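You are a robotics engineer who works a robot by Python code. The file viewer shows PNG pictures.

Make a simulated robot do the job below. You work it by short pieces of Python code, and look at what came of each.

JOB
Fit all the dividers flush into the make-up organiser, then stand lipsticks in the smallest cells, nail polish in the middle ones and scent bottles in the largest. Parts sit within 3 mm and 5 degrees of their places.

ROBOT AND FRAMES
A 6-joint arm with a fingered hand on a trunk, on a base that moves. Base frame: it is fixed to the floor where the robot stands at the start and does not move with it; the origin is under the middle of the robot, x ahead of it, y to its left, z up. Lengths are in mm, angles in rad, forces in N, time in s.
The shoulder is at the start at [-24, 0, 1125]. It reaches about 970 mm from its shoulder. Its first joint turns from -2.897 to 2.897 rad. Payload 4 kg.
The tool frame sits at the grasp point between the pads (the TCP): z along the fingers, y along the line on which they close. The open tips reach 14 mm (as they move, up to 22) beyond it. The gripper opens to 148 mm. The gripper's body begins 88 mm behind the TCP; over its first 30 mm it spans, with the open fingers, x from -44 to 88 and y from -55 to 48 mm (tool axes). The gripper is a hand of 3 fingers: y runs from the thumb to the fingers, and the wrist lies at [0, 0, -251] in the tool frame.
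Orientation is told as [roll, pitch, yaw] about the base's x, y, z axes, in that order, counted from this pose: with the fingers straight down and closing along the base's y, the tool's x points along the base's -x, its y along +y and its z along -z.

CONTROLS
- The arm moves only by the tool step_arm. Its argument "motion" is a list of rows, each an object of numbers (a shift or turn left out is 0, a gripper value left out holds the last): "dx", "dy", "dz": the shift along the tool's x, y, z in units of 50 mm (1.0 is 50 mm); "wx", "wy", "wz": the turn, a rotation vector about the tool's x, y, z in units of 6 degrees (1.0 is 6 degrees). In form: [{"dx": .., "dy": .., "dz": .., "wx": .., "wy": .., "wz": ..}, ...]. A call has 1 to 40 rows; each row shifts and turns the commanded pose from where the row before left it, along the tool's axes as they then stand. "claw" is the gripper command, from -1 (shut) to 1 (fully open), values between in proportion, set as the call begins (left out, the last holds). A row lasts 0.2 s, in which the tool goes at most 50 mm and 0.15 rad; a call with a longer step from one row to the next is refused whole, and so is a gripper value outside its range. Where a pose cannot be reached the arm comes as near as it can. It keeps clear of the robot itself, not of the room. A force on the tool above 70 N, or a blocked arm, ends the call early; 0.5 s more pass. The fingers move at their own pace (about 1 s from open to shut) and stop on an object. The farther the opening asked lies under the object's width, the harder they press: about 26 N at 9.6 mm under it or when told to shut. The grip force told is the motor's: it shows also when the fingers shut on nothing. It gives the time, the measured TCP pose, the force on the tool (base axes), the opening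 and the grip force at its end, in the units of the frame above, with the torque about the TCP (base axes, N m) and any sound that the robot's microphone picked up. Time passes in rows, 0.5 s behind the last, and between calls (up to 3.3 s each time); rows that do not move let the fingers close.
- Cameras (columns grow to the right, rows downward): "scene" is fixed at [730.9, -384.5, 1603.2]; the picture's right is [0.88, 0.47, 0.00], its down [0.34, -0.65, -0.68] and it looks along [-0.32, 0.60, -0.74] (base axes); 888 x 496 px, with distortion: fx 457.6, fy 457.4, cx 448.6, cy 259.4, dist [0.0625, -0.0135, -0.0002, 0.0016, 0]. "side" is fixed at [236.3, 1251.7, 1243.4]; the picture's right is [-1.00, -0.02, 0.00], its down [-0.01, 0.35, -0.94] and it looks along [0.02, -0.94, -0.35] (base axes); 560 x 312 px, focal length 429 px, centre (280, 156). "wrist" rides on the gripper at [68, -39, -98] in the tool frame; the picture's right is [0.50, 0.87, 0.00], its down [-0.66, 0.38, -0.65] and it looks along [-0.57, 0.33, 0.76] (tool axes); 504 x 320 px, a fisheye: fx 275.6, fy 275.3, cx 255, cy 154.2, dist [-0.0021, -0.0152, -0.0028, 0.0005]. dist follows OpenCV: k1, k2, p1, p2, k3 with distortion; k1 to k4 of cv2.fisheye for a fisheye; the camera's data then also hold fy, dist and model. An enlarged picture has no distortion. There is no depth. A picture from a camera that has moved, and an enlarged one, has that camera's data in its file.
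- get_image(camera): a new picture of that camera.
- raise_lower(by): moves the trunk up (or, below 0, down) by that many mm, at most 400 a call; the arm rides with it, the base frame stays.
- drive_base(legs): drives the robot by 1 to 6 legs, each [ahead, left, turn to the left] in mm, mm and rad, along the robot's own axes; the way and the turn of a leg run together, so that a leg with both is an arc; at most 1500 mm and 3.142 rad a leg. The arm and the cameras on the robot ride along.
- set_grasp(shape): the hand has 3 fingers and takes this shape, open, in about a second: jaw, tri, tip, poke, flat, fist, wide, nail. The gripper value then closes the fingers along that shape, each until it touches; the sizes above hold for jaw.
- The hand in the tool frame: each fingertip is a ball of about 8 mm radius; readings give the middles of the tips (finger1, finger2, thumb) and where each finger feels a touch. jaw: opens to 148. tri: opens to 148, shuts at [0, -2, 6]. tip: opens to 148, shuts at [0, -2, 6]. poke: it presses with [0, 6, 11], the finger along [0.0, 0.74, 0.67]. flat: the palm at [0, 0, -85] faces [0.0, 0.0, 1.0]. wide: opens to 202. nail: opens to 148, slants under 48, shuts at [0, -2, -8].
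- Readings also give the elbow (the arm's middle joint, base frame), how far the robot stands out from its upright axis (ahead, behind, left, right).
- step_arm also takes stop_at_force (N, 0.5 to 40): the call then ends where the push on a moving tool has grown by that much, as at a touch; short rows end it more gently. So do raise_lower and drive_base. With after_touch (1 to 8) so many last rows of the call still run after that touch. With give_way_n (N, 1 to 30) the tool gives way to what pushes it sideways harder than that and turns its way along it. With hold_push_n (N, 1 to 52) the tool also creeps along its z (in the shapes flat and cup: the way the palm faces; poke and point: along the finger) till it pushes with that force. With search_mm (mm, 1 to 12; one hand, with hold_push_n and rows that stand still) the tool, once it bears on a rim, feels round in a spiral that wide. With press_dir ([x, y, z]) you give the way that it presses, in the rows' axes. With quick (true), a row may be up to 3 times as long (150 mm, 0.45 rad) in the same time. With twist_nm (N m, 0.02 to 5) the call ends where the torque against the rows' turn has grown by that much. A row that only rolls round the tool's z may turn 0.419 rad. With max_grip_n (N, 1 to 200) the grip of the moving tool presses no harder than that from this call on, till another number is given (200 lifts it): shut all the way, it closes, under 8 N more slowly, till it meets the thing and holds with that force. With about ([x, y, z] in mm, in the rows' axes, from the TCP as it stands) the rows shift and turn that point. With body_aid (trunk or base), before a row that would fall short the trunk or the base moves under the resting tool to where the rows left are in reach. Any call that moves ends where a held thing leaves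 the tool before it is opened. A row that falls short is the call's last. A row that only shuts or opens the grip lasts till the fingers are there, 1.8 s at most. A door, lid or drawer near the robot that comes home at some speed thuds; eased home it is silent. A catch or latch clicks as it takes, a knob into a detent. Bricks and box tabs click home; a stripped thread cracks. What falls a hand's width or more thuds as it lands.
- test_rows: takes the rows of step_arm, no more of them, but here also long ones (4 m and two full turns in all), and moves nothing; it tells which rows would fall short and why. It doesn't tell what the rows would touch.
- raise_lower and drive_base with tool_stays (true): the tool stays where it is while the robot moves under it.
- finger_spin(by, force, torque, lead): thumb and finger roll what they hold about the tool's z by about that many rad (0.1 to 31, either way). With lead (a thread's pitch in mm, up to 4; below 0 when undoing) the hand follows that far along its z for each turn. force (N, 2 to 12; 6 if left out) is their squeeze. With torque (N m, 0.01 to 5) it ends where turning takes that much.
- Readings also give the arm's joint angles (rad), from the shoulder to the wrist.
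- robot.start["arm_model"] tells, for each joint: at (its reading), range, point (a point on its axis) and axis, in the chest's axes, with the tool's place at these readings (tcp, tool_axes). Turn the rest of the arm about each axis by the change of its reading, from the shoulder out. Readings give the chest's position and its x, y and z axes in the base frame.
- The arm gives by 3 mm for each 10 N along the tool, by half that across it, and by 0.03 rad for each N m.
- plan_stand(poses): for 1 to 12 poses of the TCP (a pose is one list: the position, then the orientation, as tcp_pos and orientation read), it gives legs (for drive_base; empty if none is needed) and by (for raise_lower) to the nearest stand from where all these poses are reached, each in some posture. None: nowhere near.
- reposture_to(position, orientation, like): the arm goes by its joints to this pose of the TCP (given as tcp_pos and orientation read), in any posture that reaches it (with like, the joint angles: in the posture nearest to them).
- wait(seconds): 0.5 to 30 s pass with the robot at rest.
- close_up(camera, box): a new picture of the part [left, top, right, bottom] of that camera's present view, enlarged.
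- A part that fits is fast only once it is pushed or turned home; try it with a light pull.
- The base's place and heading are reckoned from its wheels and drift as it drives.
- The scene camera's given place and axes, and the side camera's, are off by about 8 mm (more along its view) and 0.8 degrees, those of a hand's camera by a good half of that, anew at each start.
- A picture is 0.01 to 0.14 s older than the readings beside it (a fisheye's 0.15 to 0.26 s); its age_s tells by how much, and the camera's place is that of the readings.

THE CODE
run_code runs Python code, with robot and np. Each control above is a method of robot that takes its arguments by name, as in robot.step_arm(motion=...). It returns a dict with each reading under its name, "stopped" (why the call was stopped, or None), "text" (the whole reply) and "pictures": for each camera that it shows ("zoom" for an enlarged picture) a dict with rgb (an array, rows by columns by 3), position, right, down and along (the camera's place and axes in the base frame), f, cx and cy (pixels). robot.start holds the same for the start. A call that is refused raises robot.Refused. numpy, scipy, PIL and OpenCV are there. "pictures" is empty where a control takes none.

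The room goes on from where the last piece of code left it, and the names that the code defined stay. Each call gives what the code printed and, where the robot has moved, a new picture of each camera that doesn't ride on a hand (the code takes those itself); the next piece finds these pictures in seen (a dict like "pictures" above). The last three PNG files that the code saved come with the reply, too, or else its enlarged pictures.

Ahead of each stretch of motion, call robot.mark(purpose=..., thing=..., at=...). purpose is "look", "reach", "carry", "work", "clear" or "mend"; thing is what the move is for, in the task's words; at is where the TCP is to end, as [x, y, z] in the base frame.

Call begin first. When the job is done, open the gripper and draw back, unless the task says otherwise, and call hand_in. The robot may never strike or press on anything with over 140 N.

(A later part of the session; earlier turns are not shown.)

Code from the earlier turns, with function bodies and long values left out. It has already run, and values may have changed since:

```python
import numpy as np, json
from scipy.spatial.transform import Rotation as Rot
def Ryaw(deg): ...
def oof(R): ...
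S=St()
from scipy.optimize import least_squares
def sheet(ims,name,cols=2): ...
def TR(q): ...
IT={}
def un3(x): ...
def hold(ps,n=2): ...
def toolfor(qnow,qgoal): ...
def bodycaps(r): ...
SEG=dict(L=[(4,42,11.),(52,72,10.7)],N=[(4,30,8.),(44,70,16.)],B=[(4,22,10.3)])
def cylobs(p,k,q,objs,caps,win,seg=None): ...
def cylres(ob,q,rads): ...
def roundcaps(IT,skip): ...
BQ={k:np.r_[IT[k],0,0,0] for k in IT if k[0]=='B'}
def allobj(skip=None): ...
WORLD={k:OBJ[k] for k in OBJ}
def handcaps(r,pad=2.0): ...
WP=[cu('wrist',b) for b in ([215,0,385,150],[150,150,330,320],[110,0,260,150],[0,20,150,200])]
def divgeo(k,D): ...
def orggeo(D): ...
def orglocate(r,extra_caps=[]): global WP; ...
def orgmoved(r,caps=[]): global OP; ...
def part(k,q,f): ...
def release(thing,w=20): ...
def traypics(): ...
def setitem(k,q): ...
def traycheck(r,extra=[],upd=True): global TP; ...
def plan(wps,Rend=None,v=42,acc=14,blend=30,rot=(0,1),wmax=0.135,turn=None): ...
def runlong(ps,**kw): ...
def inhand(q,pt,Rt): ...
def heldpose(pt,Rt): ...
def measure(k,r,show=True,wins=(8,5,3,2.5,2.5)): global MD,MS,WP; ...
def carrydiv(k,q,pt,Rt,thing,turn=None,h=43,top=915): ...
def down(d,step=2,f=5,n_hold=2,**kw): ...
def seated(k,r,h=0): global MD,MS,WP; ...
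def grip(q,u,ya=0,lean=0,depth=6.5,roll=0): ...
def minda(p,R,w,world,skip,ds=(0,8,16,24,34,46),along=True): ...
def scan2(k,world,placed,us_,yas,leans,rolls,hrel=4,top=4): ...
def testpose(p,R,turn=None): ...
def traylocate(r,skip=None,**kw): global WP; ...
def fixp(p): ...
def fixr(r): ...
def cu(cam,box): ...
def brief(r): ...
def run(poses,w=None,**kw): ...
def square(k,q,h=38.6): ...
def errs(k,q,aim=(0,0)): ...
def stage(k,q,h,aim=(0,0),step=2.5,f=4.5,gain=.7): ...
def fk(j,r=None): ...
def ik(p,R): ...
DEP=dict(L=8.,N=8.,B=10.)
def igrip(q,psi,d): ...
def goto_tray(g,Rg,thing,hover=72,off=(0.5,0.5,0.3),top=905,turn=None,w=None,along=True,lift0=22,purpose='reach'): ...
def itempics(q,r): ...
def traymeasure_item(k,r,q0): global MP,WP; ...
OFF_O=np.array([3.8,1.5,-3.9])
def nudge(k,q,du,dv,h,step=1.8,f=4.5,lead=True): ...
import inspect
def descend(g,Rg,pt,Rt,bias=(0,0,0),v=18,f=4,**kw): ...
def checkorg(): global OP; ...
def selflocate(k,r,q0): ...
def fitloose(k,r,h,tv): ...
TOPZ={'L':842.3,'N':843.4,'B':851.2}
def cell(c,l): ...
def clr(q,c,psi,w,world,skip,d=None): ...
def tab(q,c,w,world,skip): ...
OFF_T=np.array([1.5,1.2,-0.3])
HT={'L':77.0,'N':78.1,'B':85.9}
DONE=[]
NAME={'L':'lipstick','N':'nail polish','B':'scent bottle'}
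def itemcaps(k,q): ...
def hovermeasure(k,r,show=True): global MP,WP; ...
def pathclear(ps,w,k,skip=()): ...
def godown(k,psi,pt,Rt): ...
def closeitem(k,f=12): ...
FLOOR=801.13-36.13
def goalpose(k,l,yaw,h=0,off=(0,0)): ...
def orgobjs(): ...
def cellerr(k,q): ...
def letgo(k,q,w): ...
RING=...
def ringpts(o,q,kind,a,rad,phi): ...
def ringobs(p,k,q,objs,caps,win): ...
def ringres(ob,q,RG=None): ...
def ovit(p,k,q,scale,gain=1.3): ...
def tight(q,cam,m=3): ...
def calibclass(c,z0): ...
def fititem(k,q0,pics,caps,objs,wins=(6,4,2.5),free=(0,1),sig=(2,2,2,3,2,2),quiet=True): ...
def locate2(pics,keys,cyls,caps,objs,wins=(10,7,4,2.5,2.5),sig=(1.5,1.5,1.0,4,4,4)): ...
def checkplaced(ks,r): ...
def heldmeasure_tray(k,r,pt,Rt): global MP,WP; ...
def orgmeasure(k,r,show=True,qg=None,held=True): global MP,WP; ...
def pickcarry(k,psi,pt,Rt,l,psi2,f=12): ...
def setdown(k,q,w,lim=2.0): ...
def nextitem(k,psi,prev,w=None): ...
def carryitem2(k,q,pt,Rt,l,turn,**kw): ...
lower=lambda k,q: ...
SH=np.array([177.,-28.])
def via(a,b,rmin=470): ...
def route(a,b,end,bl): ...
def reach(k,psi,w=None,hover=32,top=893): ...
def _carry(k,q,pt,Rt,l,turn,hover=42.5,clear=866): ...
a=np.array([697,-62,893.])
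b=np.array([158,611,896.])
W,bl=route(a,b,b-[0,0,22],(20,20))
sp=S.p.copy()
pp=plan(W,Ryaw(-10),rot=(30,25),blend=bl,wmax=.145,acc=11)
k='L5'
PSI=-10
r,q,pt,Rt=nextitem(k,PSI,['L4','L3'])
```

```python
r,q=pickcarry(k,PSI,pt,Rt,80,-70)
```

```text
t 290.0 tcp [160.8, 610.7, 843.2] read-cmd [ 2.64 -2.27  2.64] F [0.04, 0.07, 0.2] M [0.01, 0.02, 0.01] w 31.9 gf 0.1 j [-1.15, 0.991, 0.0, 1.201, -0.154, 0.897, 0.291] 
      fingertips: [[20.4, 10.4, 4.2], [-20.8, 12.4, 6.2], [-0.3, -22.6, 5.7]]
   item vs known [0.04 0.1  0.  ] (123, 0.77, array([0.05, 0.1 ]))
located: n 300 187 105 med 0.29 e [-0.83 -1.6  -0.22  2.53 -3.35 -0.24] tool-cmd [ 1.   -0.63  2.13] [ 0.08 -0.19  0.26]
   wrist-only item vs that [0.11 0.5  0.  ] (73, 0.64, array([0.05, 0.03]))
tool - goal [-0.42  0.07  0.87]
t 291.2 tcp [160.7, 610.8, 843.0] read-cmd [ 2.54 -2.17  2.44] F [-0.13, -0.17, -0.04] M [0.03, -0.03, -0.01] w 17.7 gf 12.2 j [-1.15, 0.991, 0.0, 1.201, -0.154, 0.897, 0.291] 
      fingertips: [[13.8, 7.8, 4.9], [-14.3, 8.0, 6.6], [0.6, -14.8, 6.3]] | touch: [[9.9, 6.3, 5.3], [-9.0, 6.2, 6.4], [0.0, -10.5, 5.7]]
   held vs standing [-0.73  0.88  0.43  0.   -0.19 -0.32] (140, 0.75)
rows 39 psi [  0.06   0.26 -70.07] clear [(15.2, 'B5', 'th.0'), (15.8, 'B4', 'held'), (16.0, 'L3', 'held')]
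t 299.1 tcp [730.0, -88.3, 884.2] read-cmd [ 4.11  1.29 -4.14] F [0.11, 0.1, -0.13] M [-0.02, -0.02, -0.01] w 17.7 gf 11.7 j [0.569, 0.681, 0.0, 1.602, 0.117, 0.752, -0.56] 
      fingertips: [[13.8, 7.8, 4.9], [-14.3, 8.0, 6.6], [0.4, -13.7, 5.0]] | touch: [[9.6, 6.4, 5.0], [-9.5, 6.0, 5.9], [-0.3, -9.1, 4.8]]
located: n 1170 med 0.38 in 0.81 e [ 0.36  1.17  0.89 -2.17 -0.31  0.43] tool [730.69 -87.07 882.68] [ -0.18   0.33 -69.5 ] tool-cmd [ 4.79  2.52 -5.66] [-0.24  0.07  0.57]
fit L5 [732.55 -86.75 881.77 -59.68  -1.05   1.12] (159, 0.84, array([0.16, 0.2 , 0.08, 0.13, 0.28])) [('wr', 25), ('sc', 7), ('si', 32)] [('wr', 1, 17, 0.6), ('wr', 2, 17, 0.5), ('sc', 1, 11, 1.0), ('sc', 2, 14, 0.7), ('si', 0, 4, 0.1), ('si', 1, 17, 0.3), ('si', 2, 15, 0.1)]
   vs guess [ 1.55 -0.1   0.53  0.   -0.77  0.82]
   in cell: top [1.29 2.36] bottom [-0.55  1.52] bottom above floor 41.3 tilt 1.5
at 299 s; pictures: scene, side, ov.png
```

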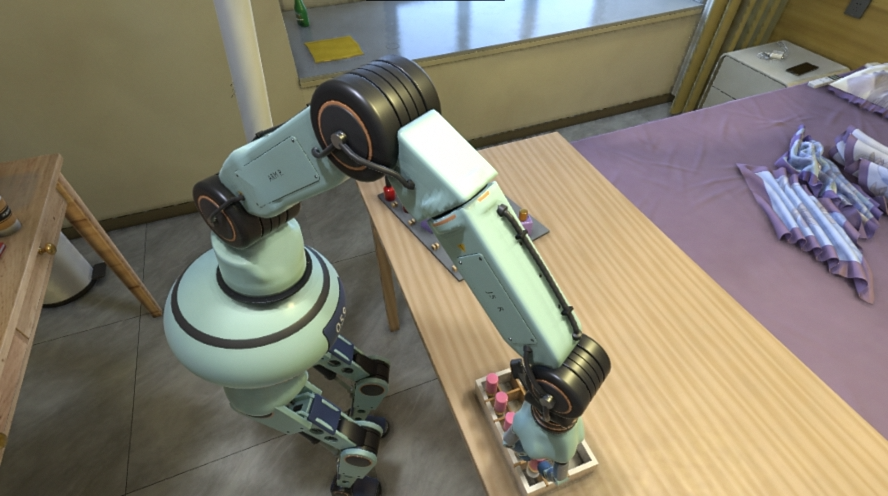

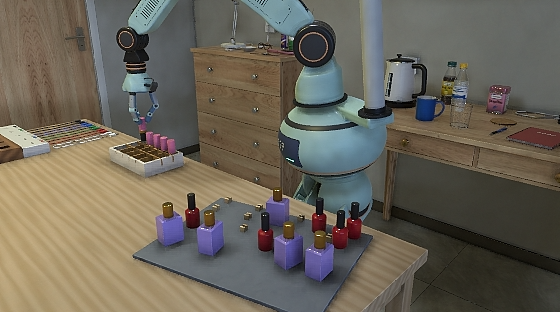

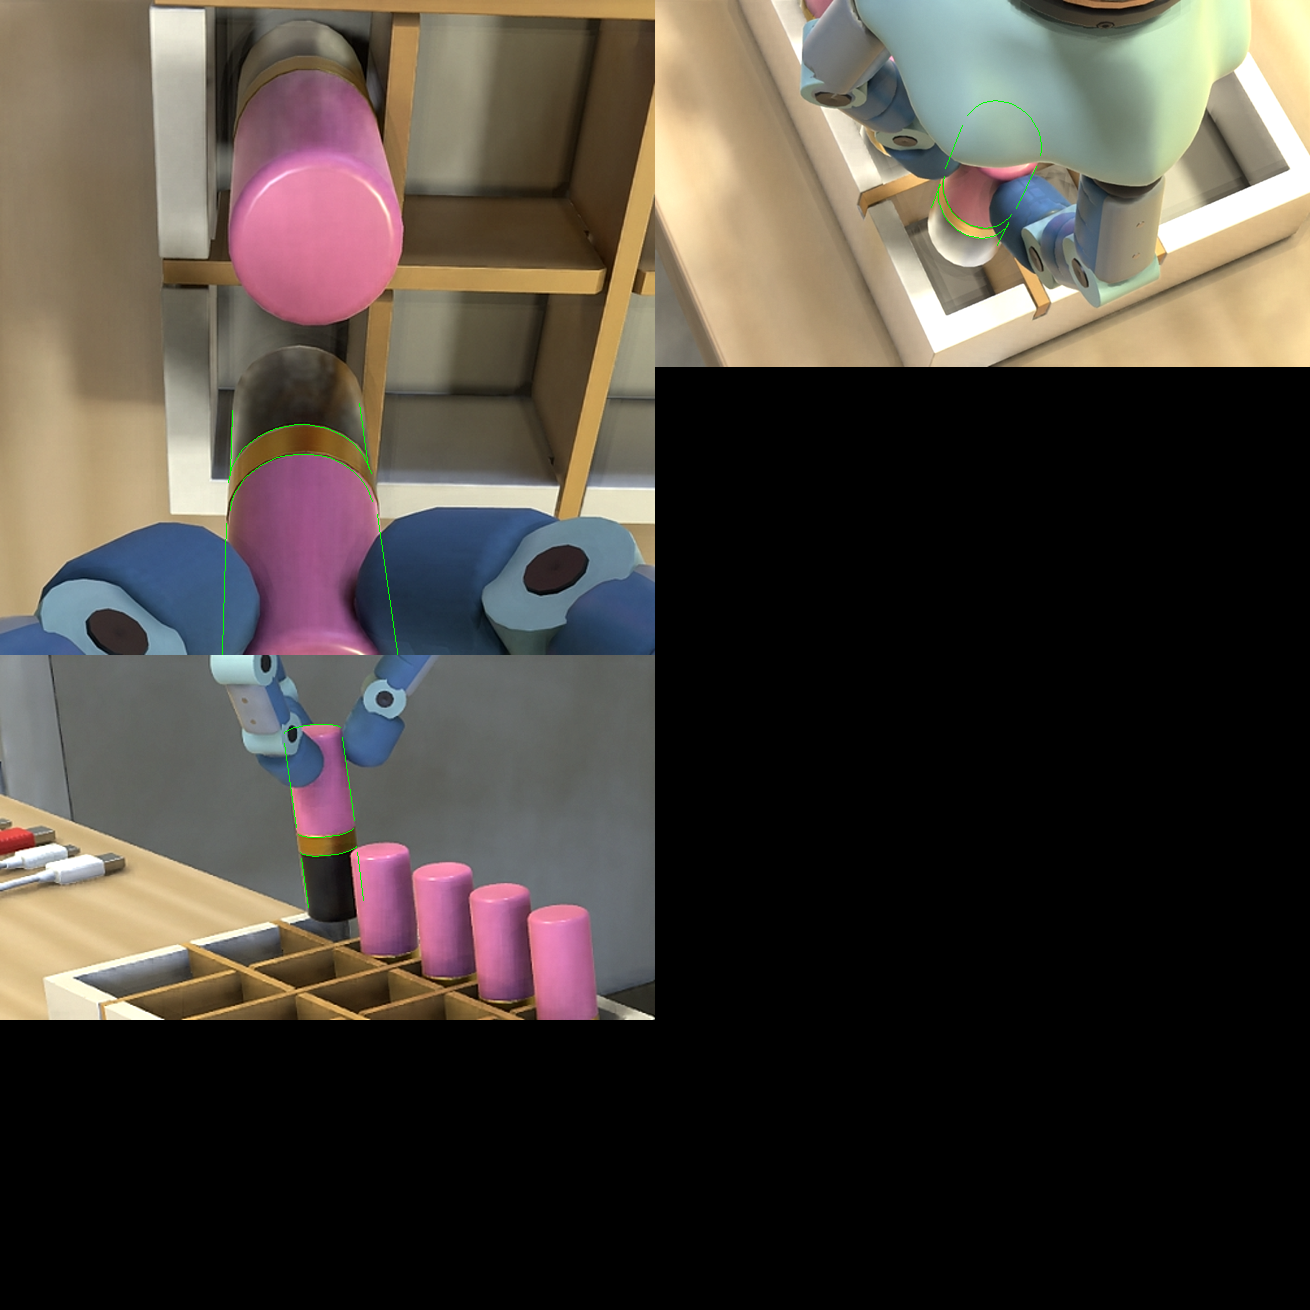

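```python
def lowerto(k,q,h1,gain=1.0,f=3.5,tilt=True):
    l,yaw=S.goal
    if k[0]!='B': yaw=q[3]
    c,R=TR(q);h=c[2]-R[2,2]*HT[k[0]]-FLOOR
    p0,Rg=toolfor(q,goalpose(k,l,yaw,h))
    if not tilt:
        Rg=S.R;p0=S.p+(goalpose(k,l,yaw)[:3]-(c-R[:,2]*HT[k[0]]))*[1,1,0]
    p0=S.p+(p0-S.p)*gain;H=h-h1
    a=min(3.5,max(0,h-38.5)) if h>36 else min(3,H*.5)
    a=min(a,H);ang=np.linalg.norm(Rot.from_matrix(Rg@S.R.T).as_rotvec());sh=np.linalg.norm(p0-S.p);ps=[]
    if ang>.012 or sh>1.5: ps.append(((S.p+p0)/2-[0,0,a*.4],Rot.from_rotvec(Rot.from_matrix(Rg@S.R.T).as_rotvec()/2).as_matrix()@S.R))
    ps.append((p0-[0,0,a],Rg))
    e=H-3.2 if h1<1 else H
    zs=list(np.linspace(a,e,int(np.ceil((e-a)/4.8))+1)[1:]) if e>a+.3 else []
    if h1<1: zs+=[z for z in (H-1.3,H) if z>a+.2]
    ps+=[(p0-[0,0,z],Rg) for z in zs]
    r=run(hold(ps,2),stop_at_force=f);q=orgmeasure(k,r,show=False)
    if r['stopped']: S.p=S.tool[0]-OFF_O
    return r,q
def finish(k,q,w,lim=2.2):
    tp,bt=S.err;assert abs(bt[2]+36.13)<1.3 and np.hypot(*bt[:2])<lim,'check before letting go'
    r=letgo(k,q,w);assert 'touch:' not in r['text'] and not r['stopped']
    return r
r,q=lowerto(k,q,6);assert not r['stopped']
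r,q=lowerto(k,q,-0.3,gain=.7 if np.hypot(*S.err[1][:2])>.7 else 0,tilt=False)
r=finish(k,q,31)
P_={j:WORLD[j] for j in DONE}
for i,l in enumerate([-80,-40,0,40,80]):
    qc=goalpose('N',l,0);t=[(clr(qc,'N',ps,25,P_,[]),ps) for ps in range(-106,-76,2)];P_['N%d'%(i+1)]=qc;print(l,max(t),[x[0] for x in t])
k='N1';PSI=-34
r,q,pt,Rt=nextitem(k,PSI,['L3','L5'])
```

```text
t 301.6 tcp [726.5, -87.8, 847.3] read-cmd [ 3.31  2.67 -5.62] F [-0.05, -0.1, -0.36] M [0.01, -0.01, -0.03] w 18.0 gf 12.4 j [0.562, 0.728, 0.0, 1.637, 0.12, 0.648, -0.559] 
      fingertips: [[13.8, 7.8, 4.9], [-13.4, 9.2, 4.8], [0.4, -13.7, 5.0]] | touch: [[10.2, 6.5, 5.3], [-10.2, 6.4, 3.9], [0.0, -9.3, 5.4]]
located: n 975 med 0.44 in 0.8 e [-1.23  0.6  -1.11 -1.57 -0.06  1.26] tool [726.91 -87.71 846.82] [  0.85  -0.51 -69.79] tool-cmd [ 3.72  2.75 -6.1 ] [-0.44  0.15  0.3 ]
fit L5 [728.65 -87.4  846.16 -59.95   0.2    0.02] (77, 0.78, array([0.27, 0.23, 0.1 , 0.19, 0.35])) [('wr', 12), ('sc', 7), ('si', 8)] [('wr', 1, 6, 1.1), ('wr', 2, 4, 0.2), ('sc', 1, 11, 0.4), ('sc', 2, 13, 0.9), ('si', 0, 5, 0.4), ('si', 1, 11, 0.1)]
   vs guess [-0.15  0.01  0.22  0.    0.37 -0.11]
   in cell: top [-1.21 -0.7 ] bottom [-1.15 -0.44] bottom above floor 5.7 tilt 0.2 
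t 302.7 tcp [727.8, -88.7, 843.2] read-cmd [ 3.8   2.07 -3.75] F [0.02, -0.02, 0.5] M [-0.02, 0.02, 0.0] w 18.0 gf 12.5 j [0.562, 0.74, 0.0, 1.63, 0.12, 0.642, -0.559] 
      fingertips: [[13.8, 7.8, 4.9], [-13.4, 9.2, 4.8], [0.4, -13.7, 5.0]] | touch: [[10.1, 6.6, 4.5], [-10.0, 6.0, 6.2], [-0.1, -9.2, 5.1]]
located: n 973 med 0.43 in 0.77 e [-0.61  0.34 -1.07 -1.35 -1.06 -0.96] tool [728.25 -87.78 841.83] [  0.86  -0.56 -69.79] tool-cmd [ 4.25  2.98 -5.12] [-0.43  0.1   0.3 ]
fit L5 [730.16 -87.85 840.94 -59.96  -0.02   0.69] (68, 0.84, array([0.25, 0.26, 0.11, 0.23, 0.37])) [('wr', 10), ('sc', 6), ('si', 9)] [('wr', 1, 4, 0.6), ('sc', 1, 11, 0.5), ('sc', 2, 13, 0.7), ('si', 0, 3, 0.6), ('si', 1, 12, 0.2)]
   vs guess [ 0.18 -0.38 -0.24  0.   -0.22  0.73]
   in cell: top [ 0.23 -0.04] bottom [-0.65  0.23] bottom above floor 0.4 tilt 0.7 
t 303.7 tcp [727.8, -88.7, 843.0] read-cmd [ 3.8   2.07 -3.95] F [-0.3, 0.29, 0.57] M [-0.01, 0.0, 0.0] w 33.3 gf 0.1 j [0.562, 0.742, 0.0, 1.63, 0.12, 0.641, -0.559] 
      fingertips: [[20.8, 11.3, 4.7], [-19.9, 12.4, 6.1], [0.0, -24.0, 6.2]]
-80 (5.3, -90) [0.6, 0.9, 1.3, 1.8, 2.4, 3.0, 3.7, 4.5, 5.3, 5.2, 4.3, 3.5, 2.7, 1.8, 1.0]
-40 (5.3, -90) [0.6, 1.0, 1.4, 1.8, 2.4, 3.0, 3.8, 4.5, 5.3, 4.5, 3.6, 2.8, 2.0, 1.1, 0.3]
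0 (4.5, -88) [-0.0, 0.2, 0.5, 0.8, 1.3, 1.8, 2.5, 3.2, 3.9, 4.5, 3.7, 2.8, 2.0, 1.1, 0.3]
40 (4.6, -90) [0.2, 0.6, 1.0, 1.4, 2.0, 2.6, 3.4, 4.1, 4.6, 3.8, 2.9, 2.1, 1.2, 0.4, -0.5]
80 (4.6, -98) [2.1, 2.9, 3.7, 4.6, 4.6, 4.4, 4.3, 4.3, 4.3, 3.9, 3.1, 2.2, 1.4, 0.5, -0.3]
rows 25 clear [(2.9, 'L5', 'f1.0'), (21.3, 'N1', 'f2.0'), (31.5, 'L3', 'th.0')] min radius 473.0
t 308.8 tcp [460.6, 405.0, 874.0] read-cmd [ 1.82  2.12 -1.66] F [0.22, -0.08, -0.04] M [0.02, 0.02, -0.02] w 32.0 gf 0.1 j [-0.545, 0.611, 0.0, 1.78, -0.11, 0.634, 0.094] 
      fingertips: [[19.9, 11.6, 7.0], [-19.9, 12.4, 6.1], [0.0, -24.0, 6.2]]
L3 in cell [0.78 1.97] (157, 0.81, array([0.02, 0.05])) 
L5 in cell [-0.08  0.83] (151, 0.75, array([0.02, 0.04])) 
   item vs known [ 0.13 -0.23  0.  ] (167, 0.77, array([0.04, 0.09]))
located: n 326 111 30 med 0.3 e [-2.03 -0.99 -0.71  3.22 -7.23 -6.22] tool-cmd [ 0.27  1.7  -1.1 ] [ 0.45 -0.06  0.07]
   wrist-only item vs that [-0.89 -0.01  0.  ] (76, 0.54, array([0.08, 0.04]))
at 309 s; pictures: scene, side, ov.png
```

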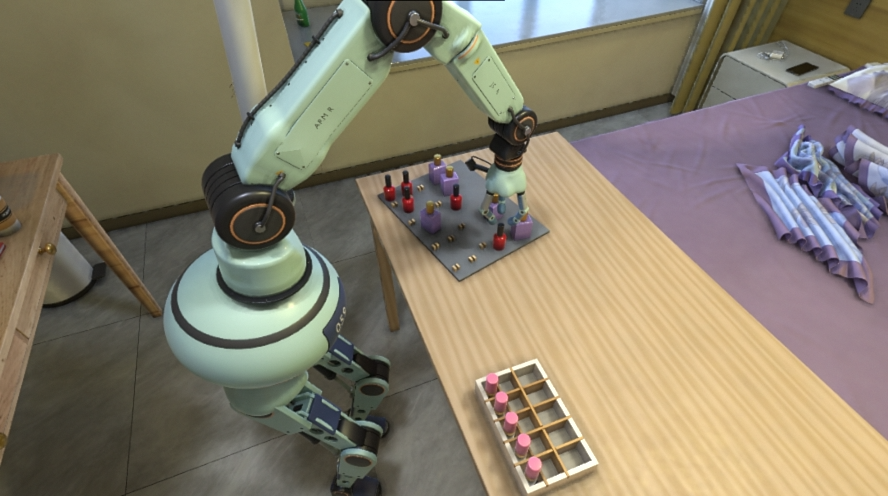

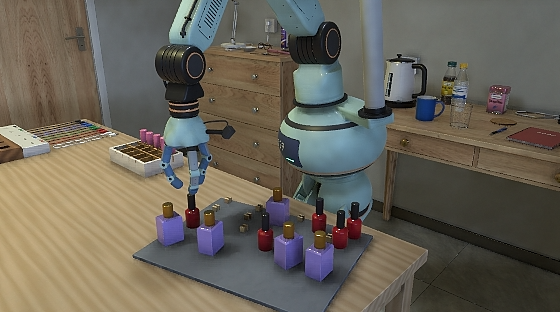

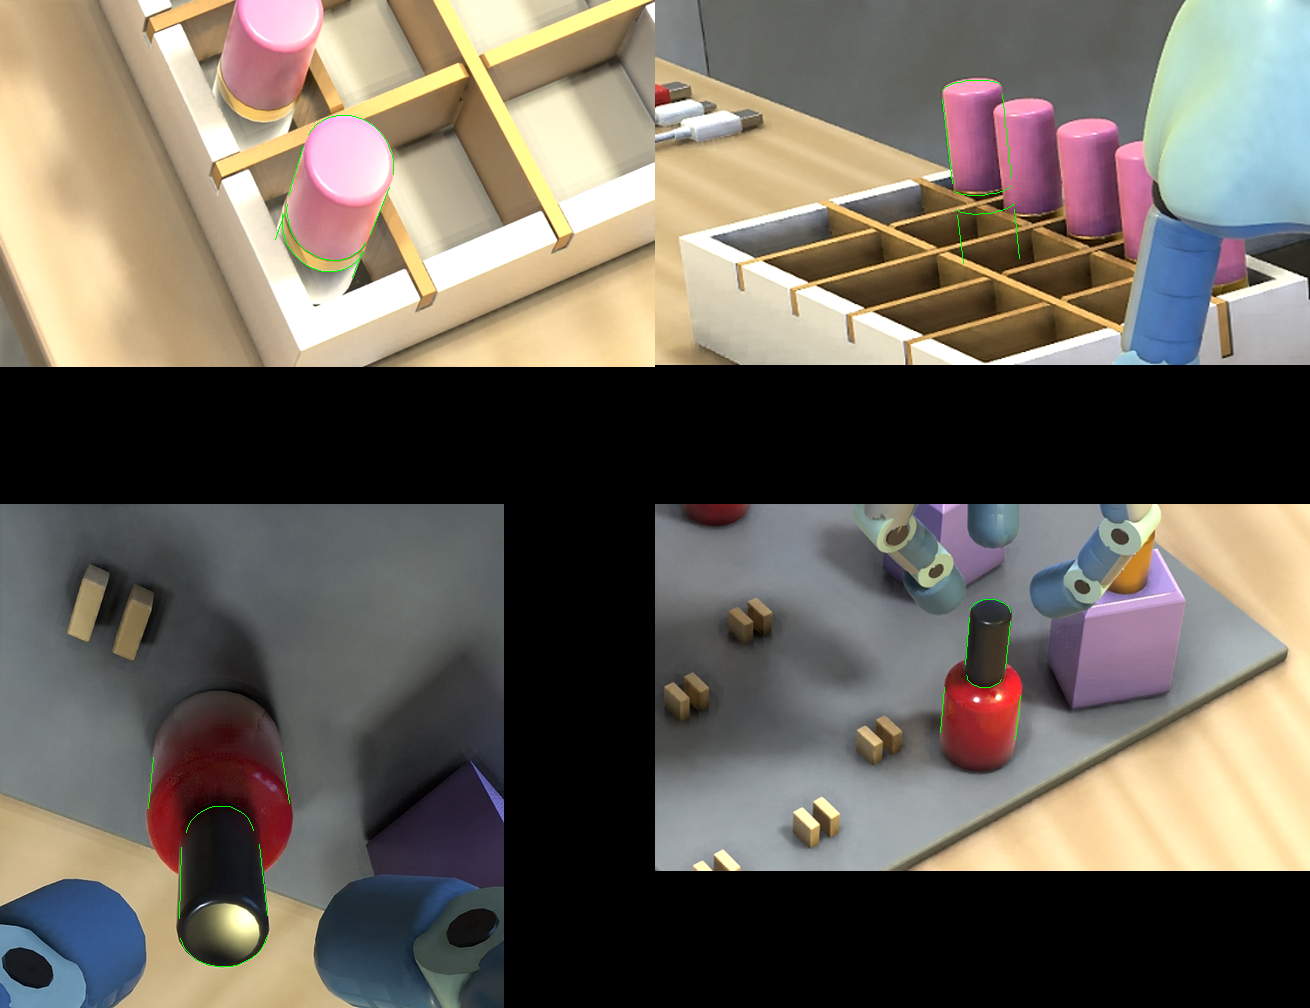

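```python
r,q=pickcarry(k,PSI,pt,Rt,-80,-90)
```

```text
t 310.1 tcp [462.0, 403.7, 843.9] read-cmd [ 1.86  1.55 -0.56] F [0.39, 0.16, -0.4] M [-0.02, 0.03, 0.0] w 32.0 gf 0.1 j [-0.536, 0.677, 0.0, 1.766, -0.108, 0.588, 0.086] 
      fingertips: [[19.9, 11.6, 7.0], [-19.9, 12.4, 6.1], [0.0, -24.0, 6.2]]
   item vs known [-0.02  0.09  0.  ] (139, 0.79, array([0.05, 0.08]))
located: n 250 95 25 med 0.32 e [-0.64  0.63  0.68 -5.23 -4.38 -3.3 ] tool-cmd [1.58 2.59 0.15] [-0.16 -0.01  0.35]
   wrist-only item vs that [-0.05 -0.06  0.  ] (65, 0.6, array([0.07, 0.03]))
tool - goal [1.34 0.81 1.25]
t 310.8 tcp [459.6, 402.6, 841.8] read-cmd [ 0.53  1.09 -2.66] F [-0.1, 0.0, 0.6] M [0.03, 0.01, 0.03] w 20.2 gf 0.0 j [-0.536, 0.675, 0.0, 1.773, -0.11, 0.583, 0.089] 
      fingertips: [[14.8, 9.0, 5.9], [-16.3, 9.4, 6.2], [-0.5, -18.3, 5.9]]
t 311.5 tcp [459.9, 402.7, 842.1] read-cmd [ 0.83  1.19 -2.36] F [-0.11, 0.21, 0.36] M [0.01, -0.02, -0.01] w 13.6 gf 11.8 j [-0.536, 0.675, 0.0, 1.772, -0.108, 0.585, 0.087] 
      fingertips: [[9.7, 6.4, 6.2], [-11.8, 7.1, 4.8], [-0.4, -15.4, 5.1]] | touch: [[5.9, 3.6, 5.2], [-7.9, 3.3, 4.8], [-0.1, -9.3, 4.5]]
   held vs standing [ 1.04 -1.75  0.68  0.    0.86  0.27] (146, 0.69)
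rows 24 psi [ -0.51  -0.32 -90.03] clear [(6.5, 'L1', 'held'), (24.7, 'L2', 'held'), (29.3, 'B1', 'held')]
t 316.5 tcp [632.4, 43.3, 884.6] read-cmd [ 2.92 -0.04 -5.42] F [-0.24, 0.26, -0.57] M [0.02, 0.0, -0.01] w 13.5 gf 11.6 j [0.3, 0.49, 0.0, 1.969, 0.082, 0.569, 0.072] 
      fingertips: [[11.0, 6.1, 6.2], [-11.8, 7.1, 4.8], [-0.1, -14.5, 4.8]] | touch: [[5.9, 3.2, 6.0], [-8.1, 4.2, 4.7], [0.1, -8.5, 4.7]]
located: n 1194 med 0.24 in 0.86 e [-1.56  1.39 -0.92 -0.85 -3.88  1.72] tool [632.72  45.06 884.01] [ -0.77   0.12 -89.5 ] tool-cmd [ 3.25  1.72 -6.01] [-0.26  0.45  0.53]
fit N1 [631.91  43.74 885.27 -55.82  -0.46   1.64] (124, 0.77, array([0.12, 0.17, 0.1 , 0.13, 0.26])) [('wr', 28), ('sc', 14), ('si', 37)] [('wr', 1, 17, 0.6), ('sc', 0, 4, 0.5), ('si', 0, 7, 0.2), ('si', 1, 17, 0.3)]
   vs guess [-0.12 -0.3   2.52  0.   -0.64  1.21]
   in cell: top [-0.45 -0.5 ] bottom [-2.75 -0.55] bottom above floor 42.9 tilt 1.7
at 317 s; pictures: scene, side, ov.png
```

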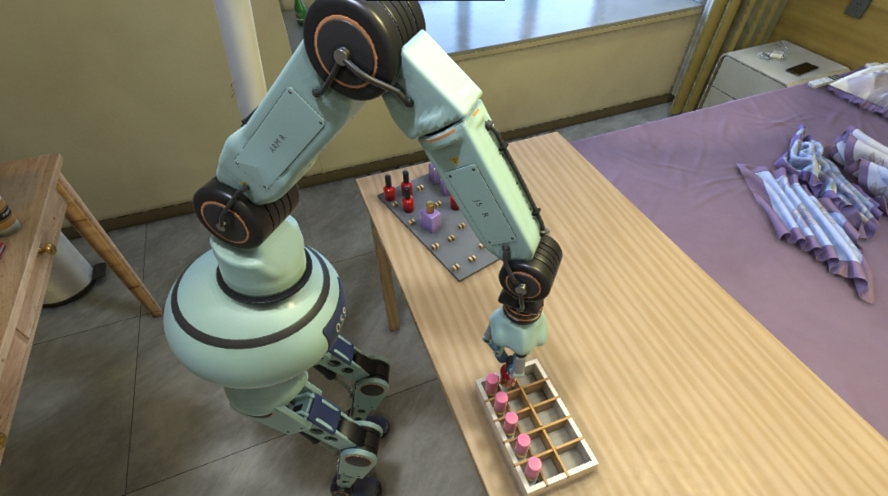

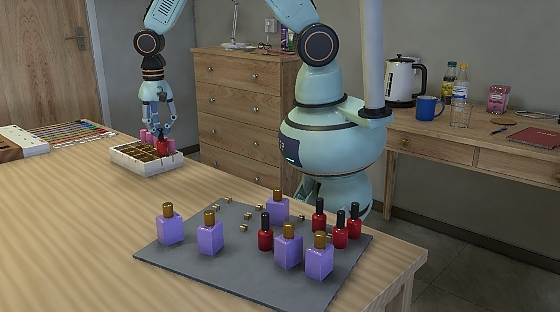

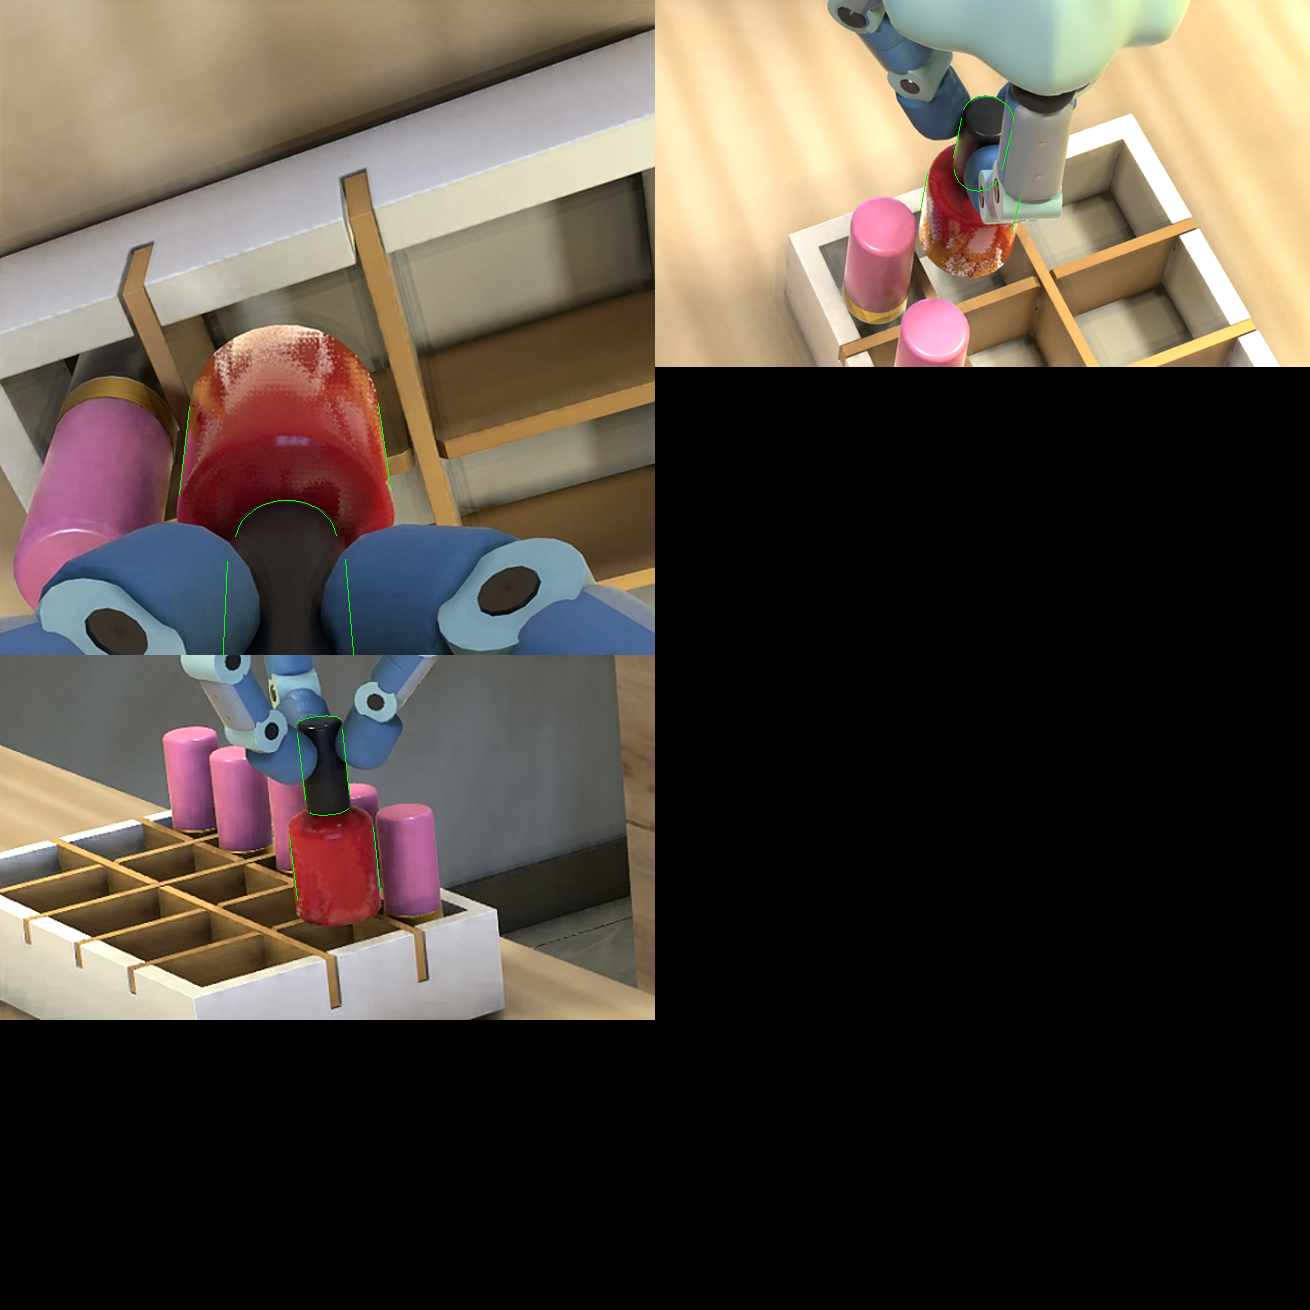

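```python
_ringpts=ringpts
def ringpts(o,q,kind,a,rad,phi):
    if kind!='bot': return _ringpts(o,q,kind,a,rad,phi)
    c,R=TR(q);z=R[:,2];d=o-c;d0=d-(d@z)*z;d0/=np.linalg.norm(d0);t=np.cross(z,d0)
    er=np.cos(phi)[:,None]*d0+np.sin(phi)[:,None]*t;X=c-z*(NB[0]-a)+er*(rad-a);D=o-X;al=np.arctan2((er*D).sum(1),D@z)
    return X+a*(np.cos(al)[:,None]*er-np.sin(al)[:,None]*z)
NB=[77.36];RING['N']=RING['N'][:2]+[['bot',3.0,15.62]]
CP={j:[tight(WORLD[j],'scene'),tight(WORLD[j],'side')] for j in ('N2','N3','N4','N5')};hb=handcaps(r)+bodycaps(r)
for win in (7,4,2.5):
    RO=[o for j in CP for p in CP[j] for o in ringobs(p,j,WORLD[j],allobj(),hb+roundcaps(IT,j),win) if o['i']==2]
    def f(y):
        RING['N'][2][1]=y[0];NB[0]=y[1];return np.concatenate([ringres(o,WORLD[o['k']])/max(.6,win/4) for o in RO]+[[(y[0]-3)/2,(y[1]-77.36)/.3]])
    s=least_squares(f,[RING['N'][2][1],NB[0]],loss='cauchy');f(s.x)
print(s.x,[(o['k'],o['p']['cam'],len(o['phi']),np.round(np.median(ringres(o,WORLD[o['k']])),2)) for o in RO])
q=orgmeasure(k,r)
```

```text
[-0.04 76.53] [('N2', 'scene', 14, np.float64(-0.87)), ('N2', 'side', 17, np.float64(0.36)), ('N3', 'scene', 17, np.float64(-0.28)), ('N3', 'side', 3, np.float64(0.87)), ('N4', 'scene', 6, np.float64(-0.8)), ('N4', 'side', 15, np.float64(0.37)), ('N5', 'scene', 16, np.float64(0.27)), ('N5', 'side', 13, np.float64(-0.39))]
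located: n 1189 med 0.23 in 0.87 e [-1.57  1.37 -0.92 -0.77 -3.91  1.75] tool [632.72  45.05 884.01] [ -0.76   0.13 -89.5 ] tool-cmd [ 3.24  1.71 -6.01] [-0.26  0.45  0.53]
fit N1 [630.76  45.49 885.57 -55.82  -0.66  -1.75] (177, 0.68, array([0.13, 0.18, 0.09, 0.15, 0.15])) [('wr', 28), ('sc', 15), ('si', 37)] [('wr', 1, 17, 0.5), ('wr', 2, 17, 0.4), ('sc', 2, 17, 0.7), ('si', 0, 12, 0.3), ('si', 1, 17, 0.6), ('si', 2, 17, 1.1)]
   vs guess [-1.15  1.76  0.3   0.   -0.2  -3.39]
   in cell: top [-2.47  0.05] bottom [-0.41 -1.39] bottom above floor 43.3 tilt 1.9
at 317 s; pictures: ov.png
```

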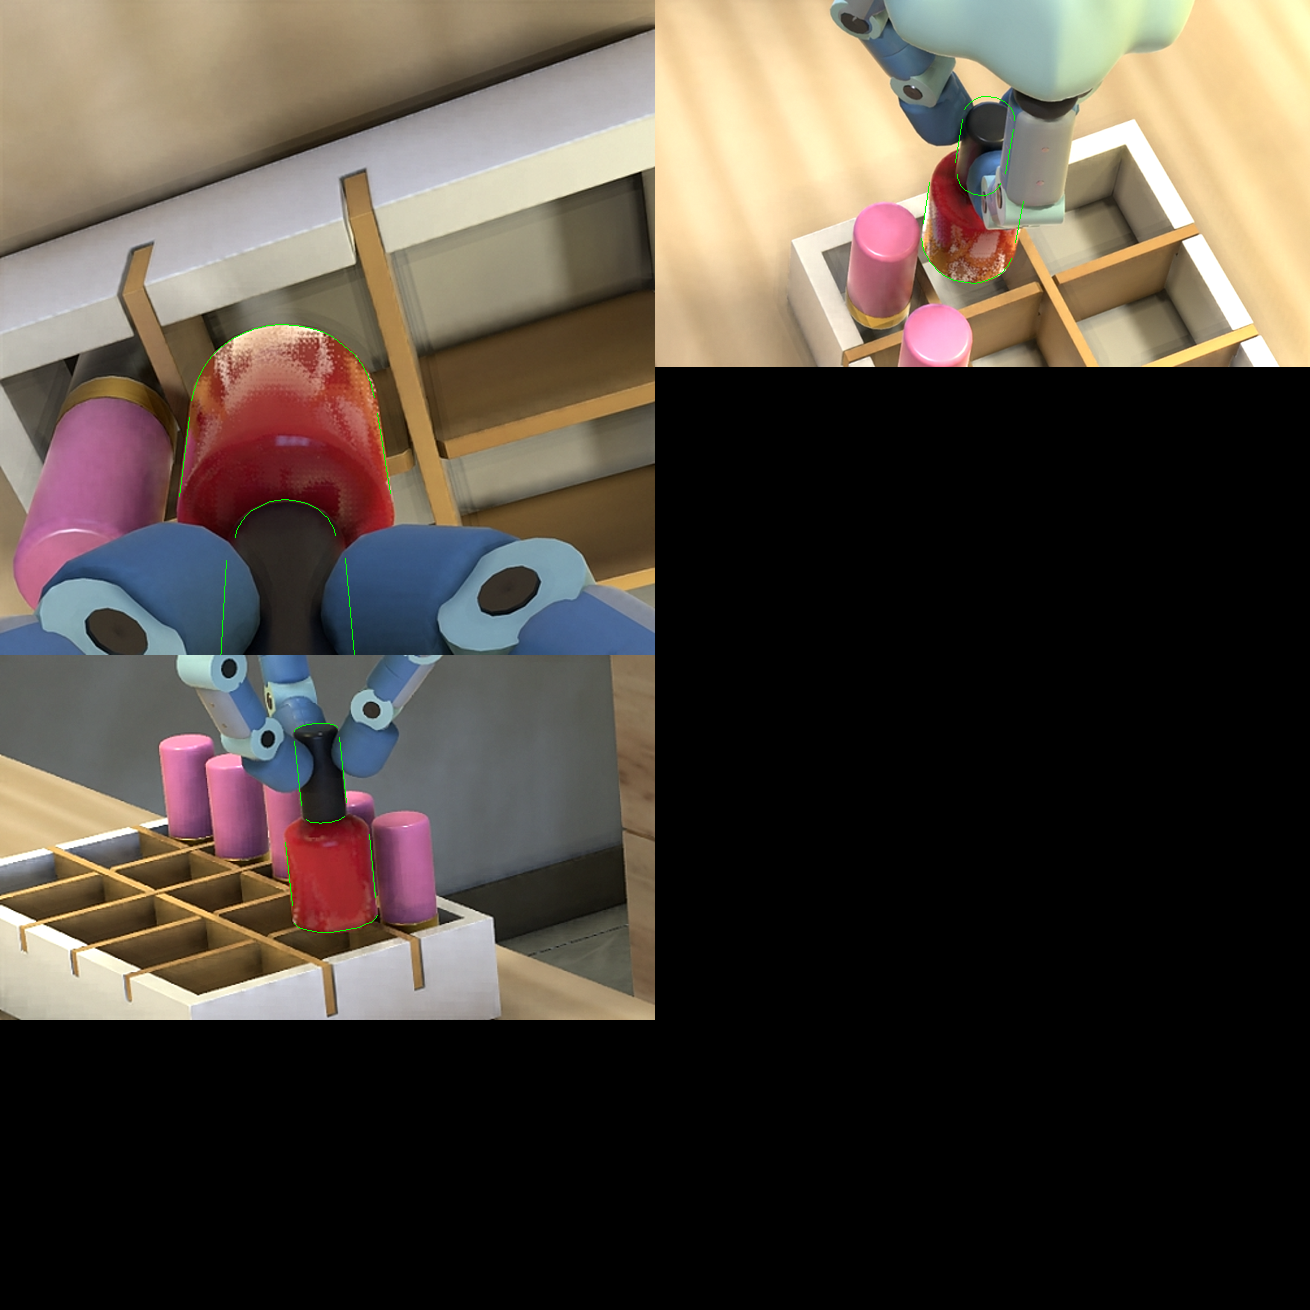

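```python
def ringpts(o,q,kind,a,rad,phi):
    if not isinstance(kind,tuple): return _ringpts(o,q,kind,a,rad,phi)
    c,R=TR(q);z=R[:,2];d=o-c;d0=d-(d@z)*z;d0/=np.linalg.norm(d0);t=np.cross(z,d0)
    er=np.cos(phi)[:,None]*d0+np.sin(phi)[:,None]*t;X=c-z*(kind[1]-a)+er*(rad-a);D=o-X;al=np.arctan2((er*D).sum(1),D@z)
    return X+a*(np.cos(al)[:,None]*er-np.sin(al)[:,None]*z)
mk=lambda y:[['top',y[0],8.18],[('bot',y[1]),y[2],8.18],[('bot',y[3]),y[4],15.62]]
y=np.r_[1.6,35.0,1.6,77.2,0.8,842.66];hc=handcaps(r);rc=roundcaps({j:IT[j] for j in DONE},None);oo=orgobjs()
Q={j:WORLD[j].copy() for j in CP};Q['N1']=np.r_[631.4,44.5,885.4,q[3],-0.5,0];ks=list(CP)
views=[(j,p,allobj(),hb+roundcaps(IT,j)) for j in ks for p in CP[j]]+[('N1',WP[0],oo,hc+rc)]+[('N1',p,oo,hc+rc+bodycaps(r)) for p in MP]
for win in (8,6,4,2.5,2.5):
    RING['N']=mk(y)
    RO=[o for j,p,ob,cp in views for o in ringobs(p,j,Q[j],ob,cp,win)];CO=[cylobs(p,j,Q[j],ob,cp,win) for j,p,ob,cp in views];CO=[o for o in CO if o]
    def un(x):
        Q_={j:np.r_[x[11+2*i:13+2*i],x[5],0,0,0] for i,j in enumerate(ks)};Q_['N1']=np.r_[x[6:9],q[3],x[9:11]];return Q_
    x0=np.r_[y,Q['N1'][[0,1,2,4,5]],np.concatenate([Q[j][:2] for j in ks])]
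    def f(x):
        Q_=un(x);G=mk(x);s_=max(.6,win/4)
        return np.concatenate([ringres(o,Q_[o['k']],G)/s_*(1 if o['k']=='N1' else .6) for o in RO]+[cylres(o,Q_[o['k']],[z[2] for z in SEG['N']])/s_ for o in CO]+[(x-x0)/2,[(x[5]-x[3]-765.3)/.15]])
    s=least_squares(f,x0,loss='cauchy');y=s.x[:6];Q=un(s.x)
RING['N']=mk(y);print(y,Q['N1']);print([(o['k'],o['p']['cam'][:2],o['i'],len(o['phi']),round(float(np.median(ringres(o,Q[o['k']]))),1)) for o in RO])
cellerr('N1',Q['N1']);print('top vs tool',Q['N1'][:3]-S.tool[0])
sheet([ovit(WP[0],k,Q['N1'],1.3),ovit(MP[0],k,Q['N1'],504/888*1.3),ovit(MP[1],k,Q['N1'],504/560*1.3)],'ov.png')
```

```text
[ -1.72  34.56   2.72  76.23   0.78 841.78] [630.87  45.43 884.6  -55.82  -0.68  -1.69]
[('N2', 'sc', 2, 15, -1.0), ('N2', 'si', 0, 17, 0.4), ('N2', 'si', 1, 17, -0.5), ('N2', 'si', 2, 17, 0.9), ('N3', 'sc', 0, 17, -0.4), ('N3', 'sc', 1, 17, 0.4), ('N3', 'sc', 2, 17, -0.6), ('N3', 'si', 0, 17, 0.1), ('N3', 'si', 1, 17, -0.3), ('N4', 'sc', 0, 17, -0.5), ('N4', 'sc', 1, 17, 1.4), ('N4', 'sc', 2, 4, -1.6), ('N4', 'si', 0, 17, 0.9), ('N4', 'si', 1, 17, -0.6), ('N4', 'si', 2, 15, 0.8), ('N5', 'sc', 0, 17, -1.4), ('N5', 'sc', 1, 16, 1.8), ('N5', 'sc', 2, 15, -0.2), ('N5', 'si', 0, 17, 0.8), ('N5', 'si', 1, 17, -0.7), ('N5', 'si', 2, 13, 0.4), ('N1', 'wr', 1, 16, -0.1), ('N1', 'wr', 2, 17, -0.1), ('N1', 'sc', 2, 17, -0.0), ('N1', 'si', 0, 6, -0.2), ('N1', 'si', 1, 17, 0.3), ('N1', 'si', 2, 17, -0.3)]
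   in cell: top [-2.36  0.08] bottom [-0.38 -1.37] bottom above floor 42.3 tilt 1.8 
top vs tool [-1.85  0.38  0.59]
at 317 s; pictures: ov.png
```

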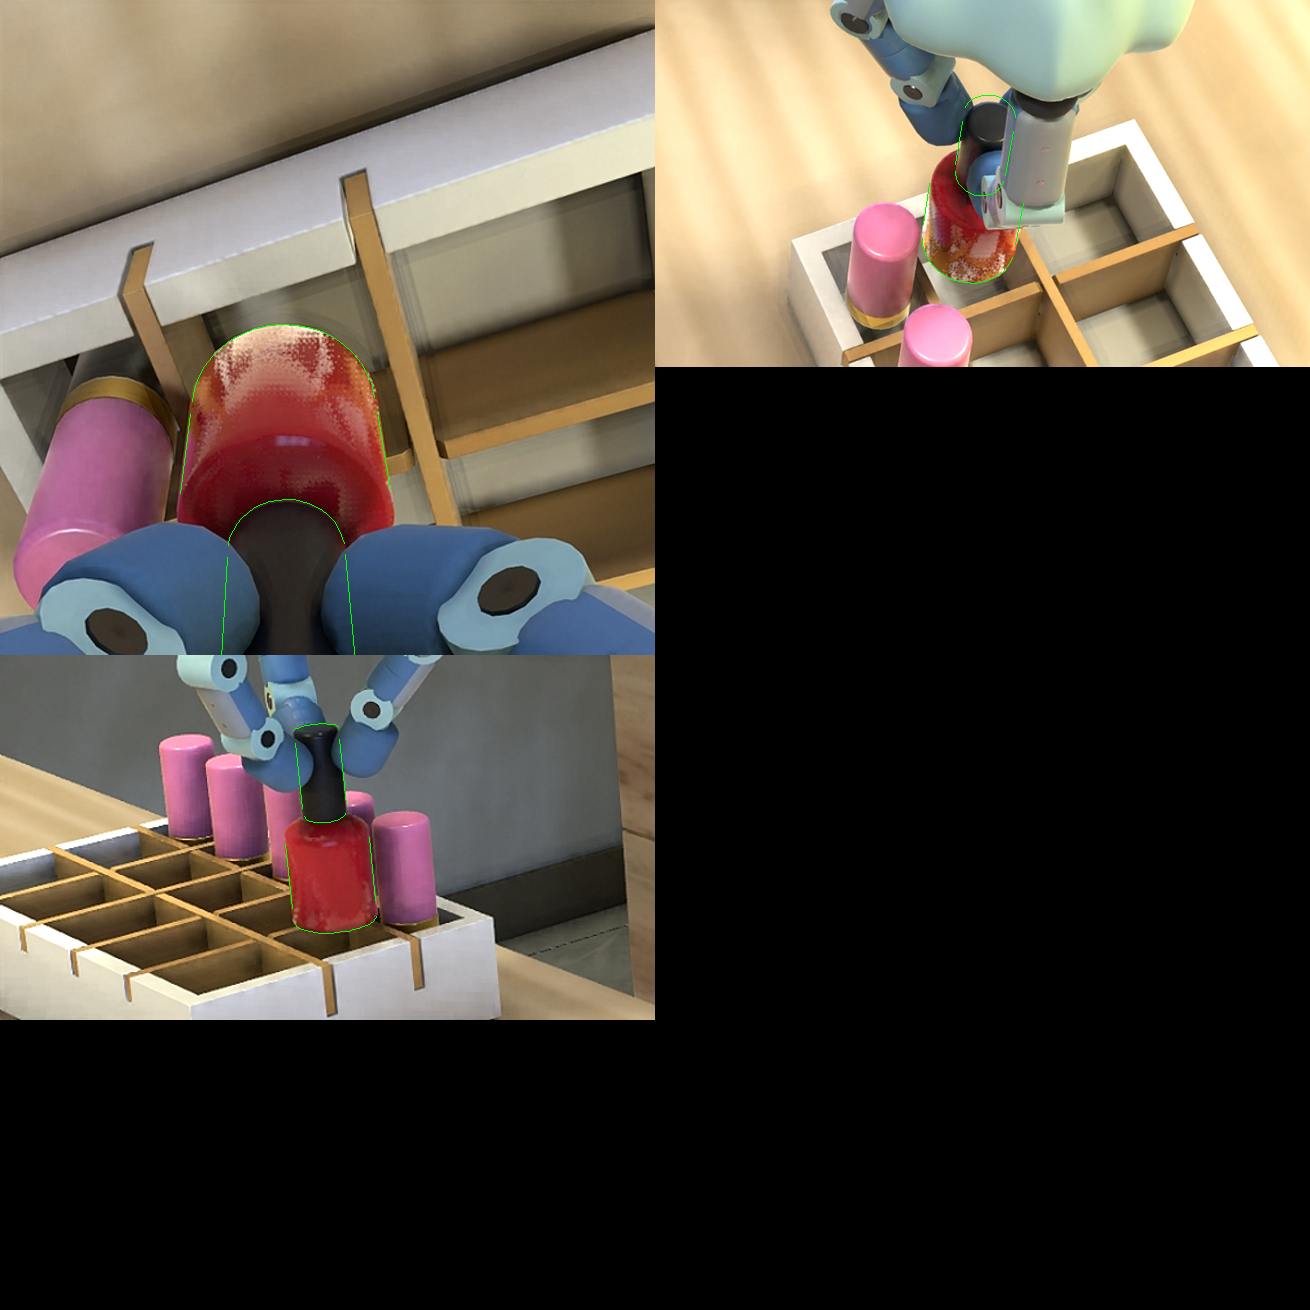

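```python
RING['N']=mk([1.6,35.4,2.2,77.25,0.8]);TOPZ['N']=842.8;HT['N']=77.45
for j in ('N2','N3','N4','N5'): v=Q[j].copy();v[2]=842.8;setitem(j,v)
_fit=fititem
inhand(np.r_[631.7,44.4,885.6,q[3],-0.6,-0.5],*S.tool)
q=orgmeasure(k,r);print('top vs tool',q[:3]-S.tool[0])
```

```text
located: n 1191 med 0.24 in 0.87 e [-1.56  1.38 -0.92 -0.82 -3.89  1.73] tool [632.72  45.05 884.01] [ -0.77   0.13 -89.5 ] tool-cmd [ 3.24  1.71 -6.01] [-0.26  0.45  0.53]
fit N1 [630.83  45.19 885.66 -55.82  -0.52  -1.49] (174, 0.75, array([0.12, 0.16, 0.08, 0.14, 0.13])) [('wr', 28), ('sc', 15), ('si', 36)] [('wr', 1, 15, 0.3), ('wr', 2, 17, 0.4), ('sc', 2, 17, 0.5), ('si', 0, 12, 0.3), ('si', 1, 17, 0.2), ('si', 2, 17, 0.5)]
   vs guess [-0.87  0.79  0.06  0.    0.08 -0.99]
   in cell: top [-2.23 -0.12] bottom [-0.46 -1.31] bottom above floor 43.2 tilt 1.6 
top vs tool [-1.89  0.14  1.64]
at 317 s; pictures: ov.png
```

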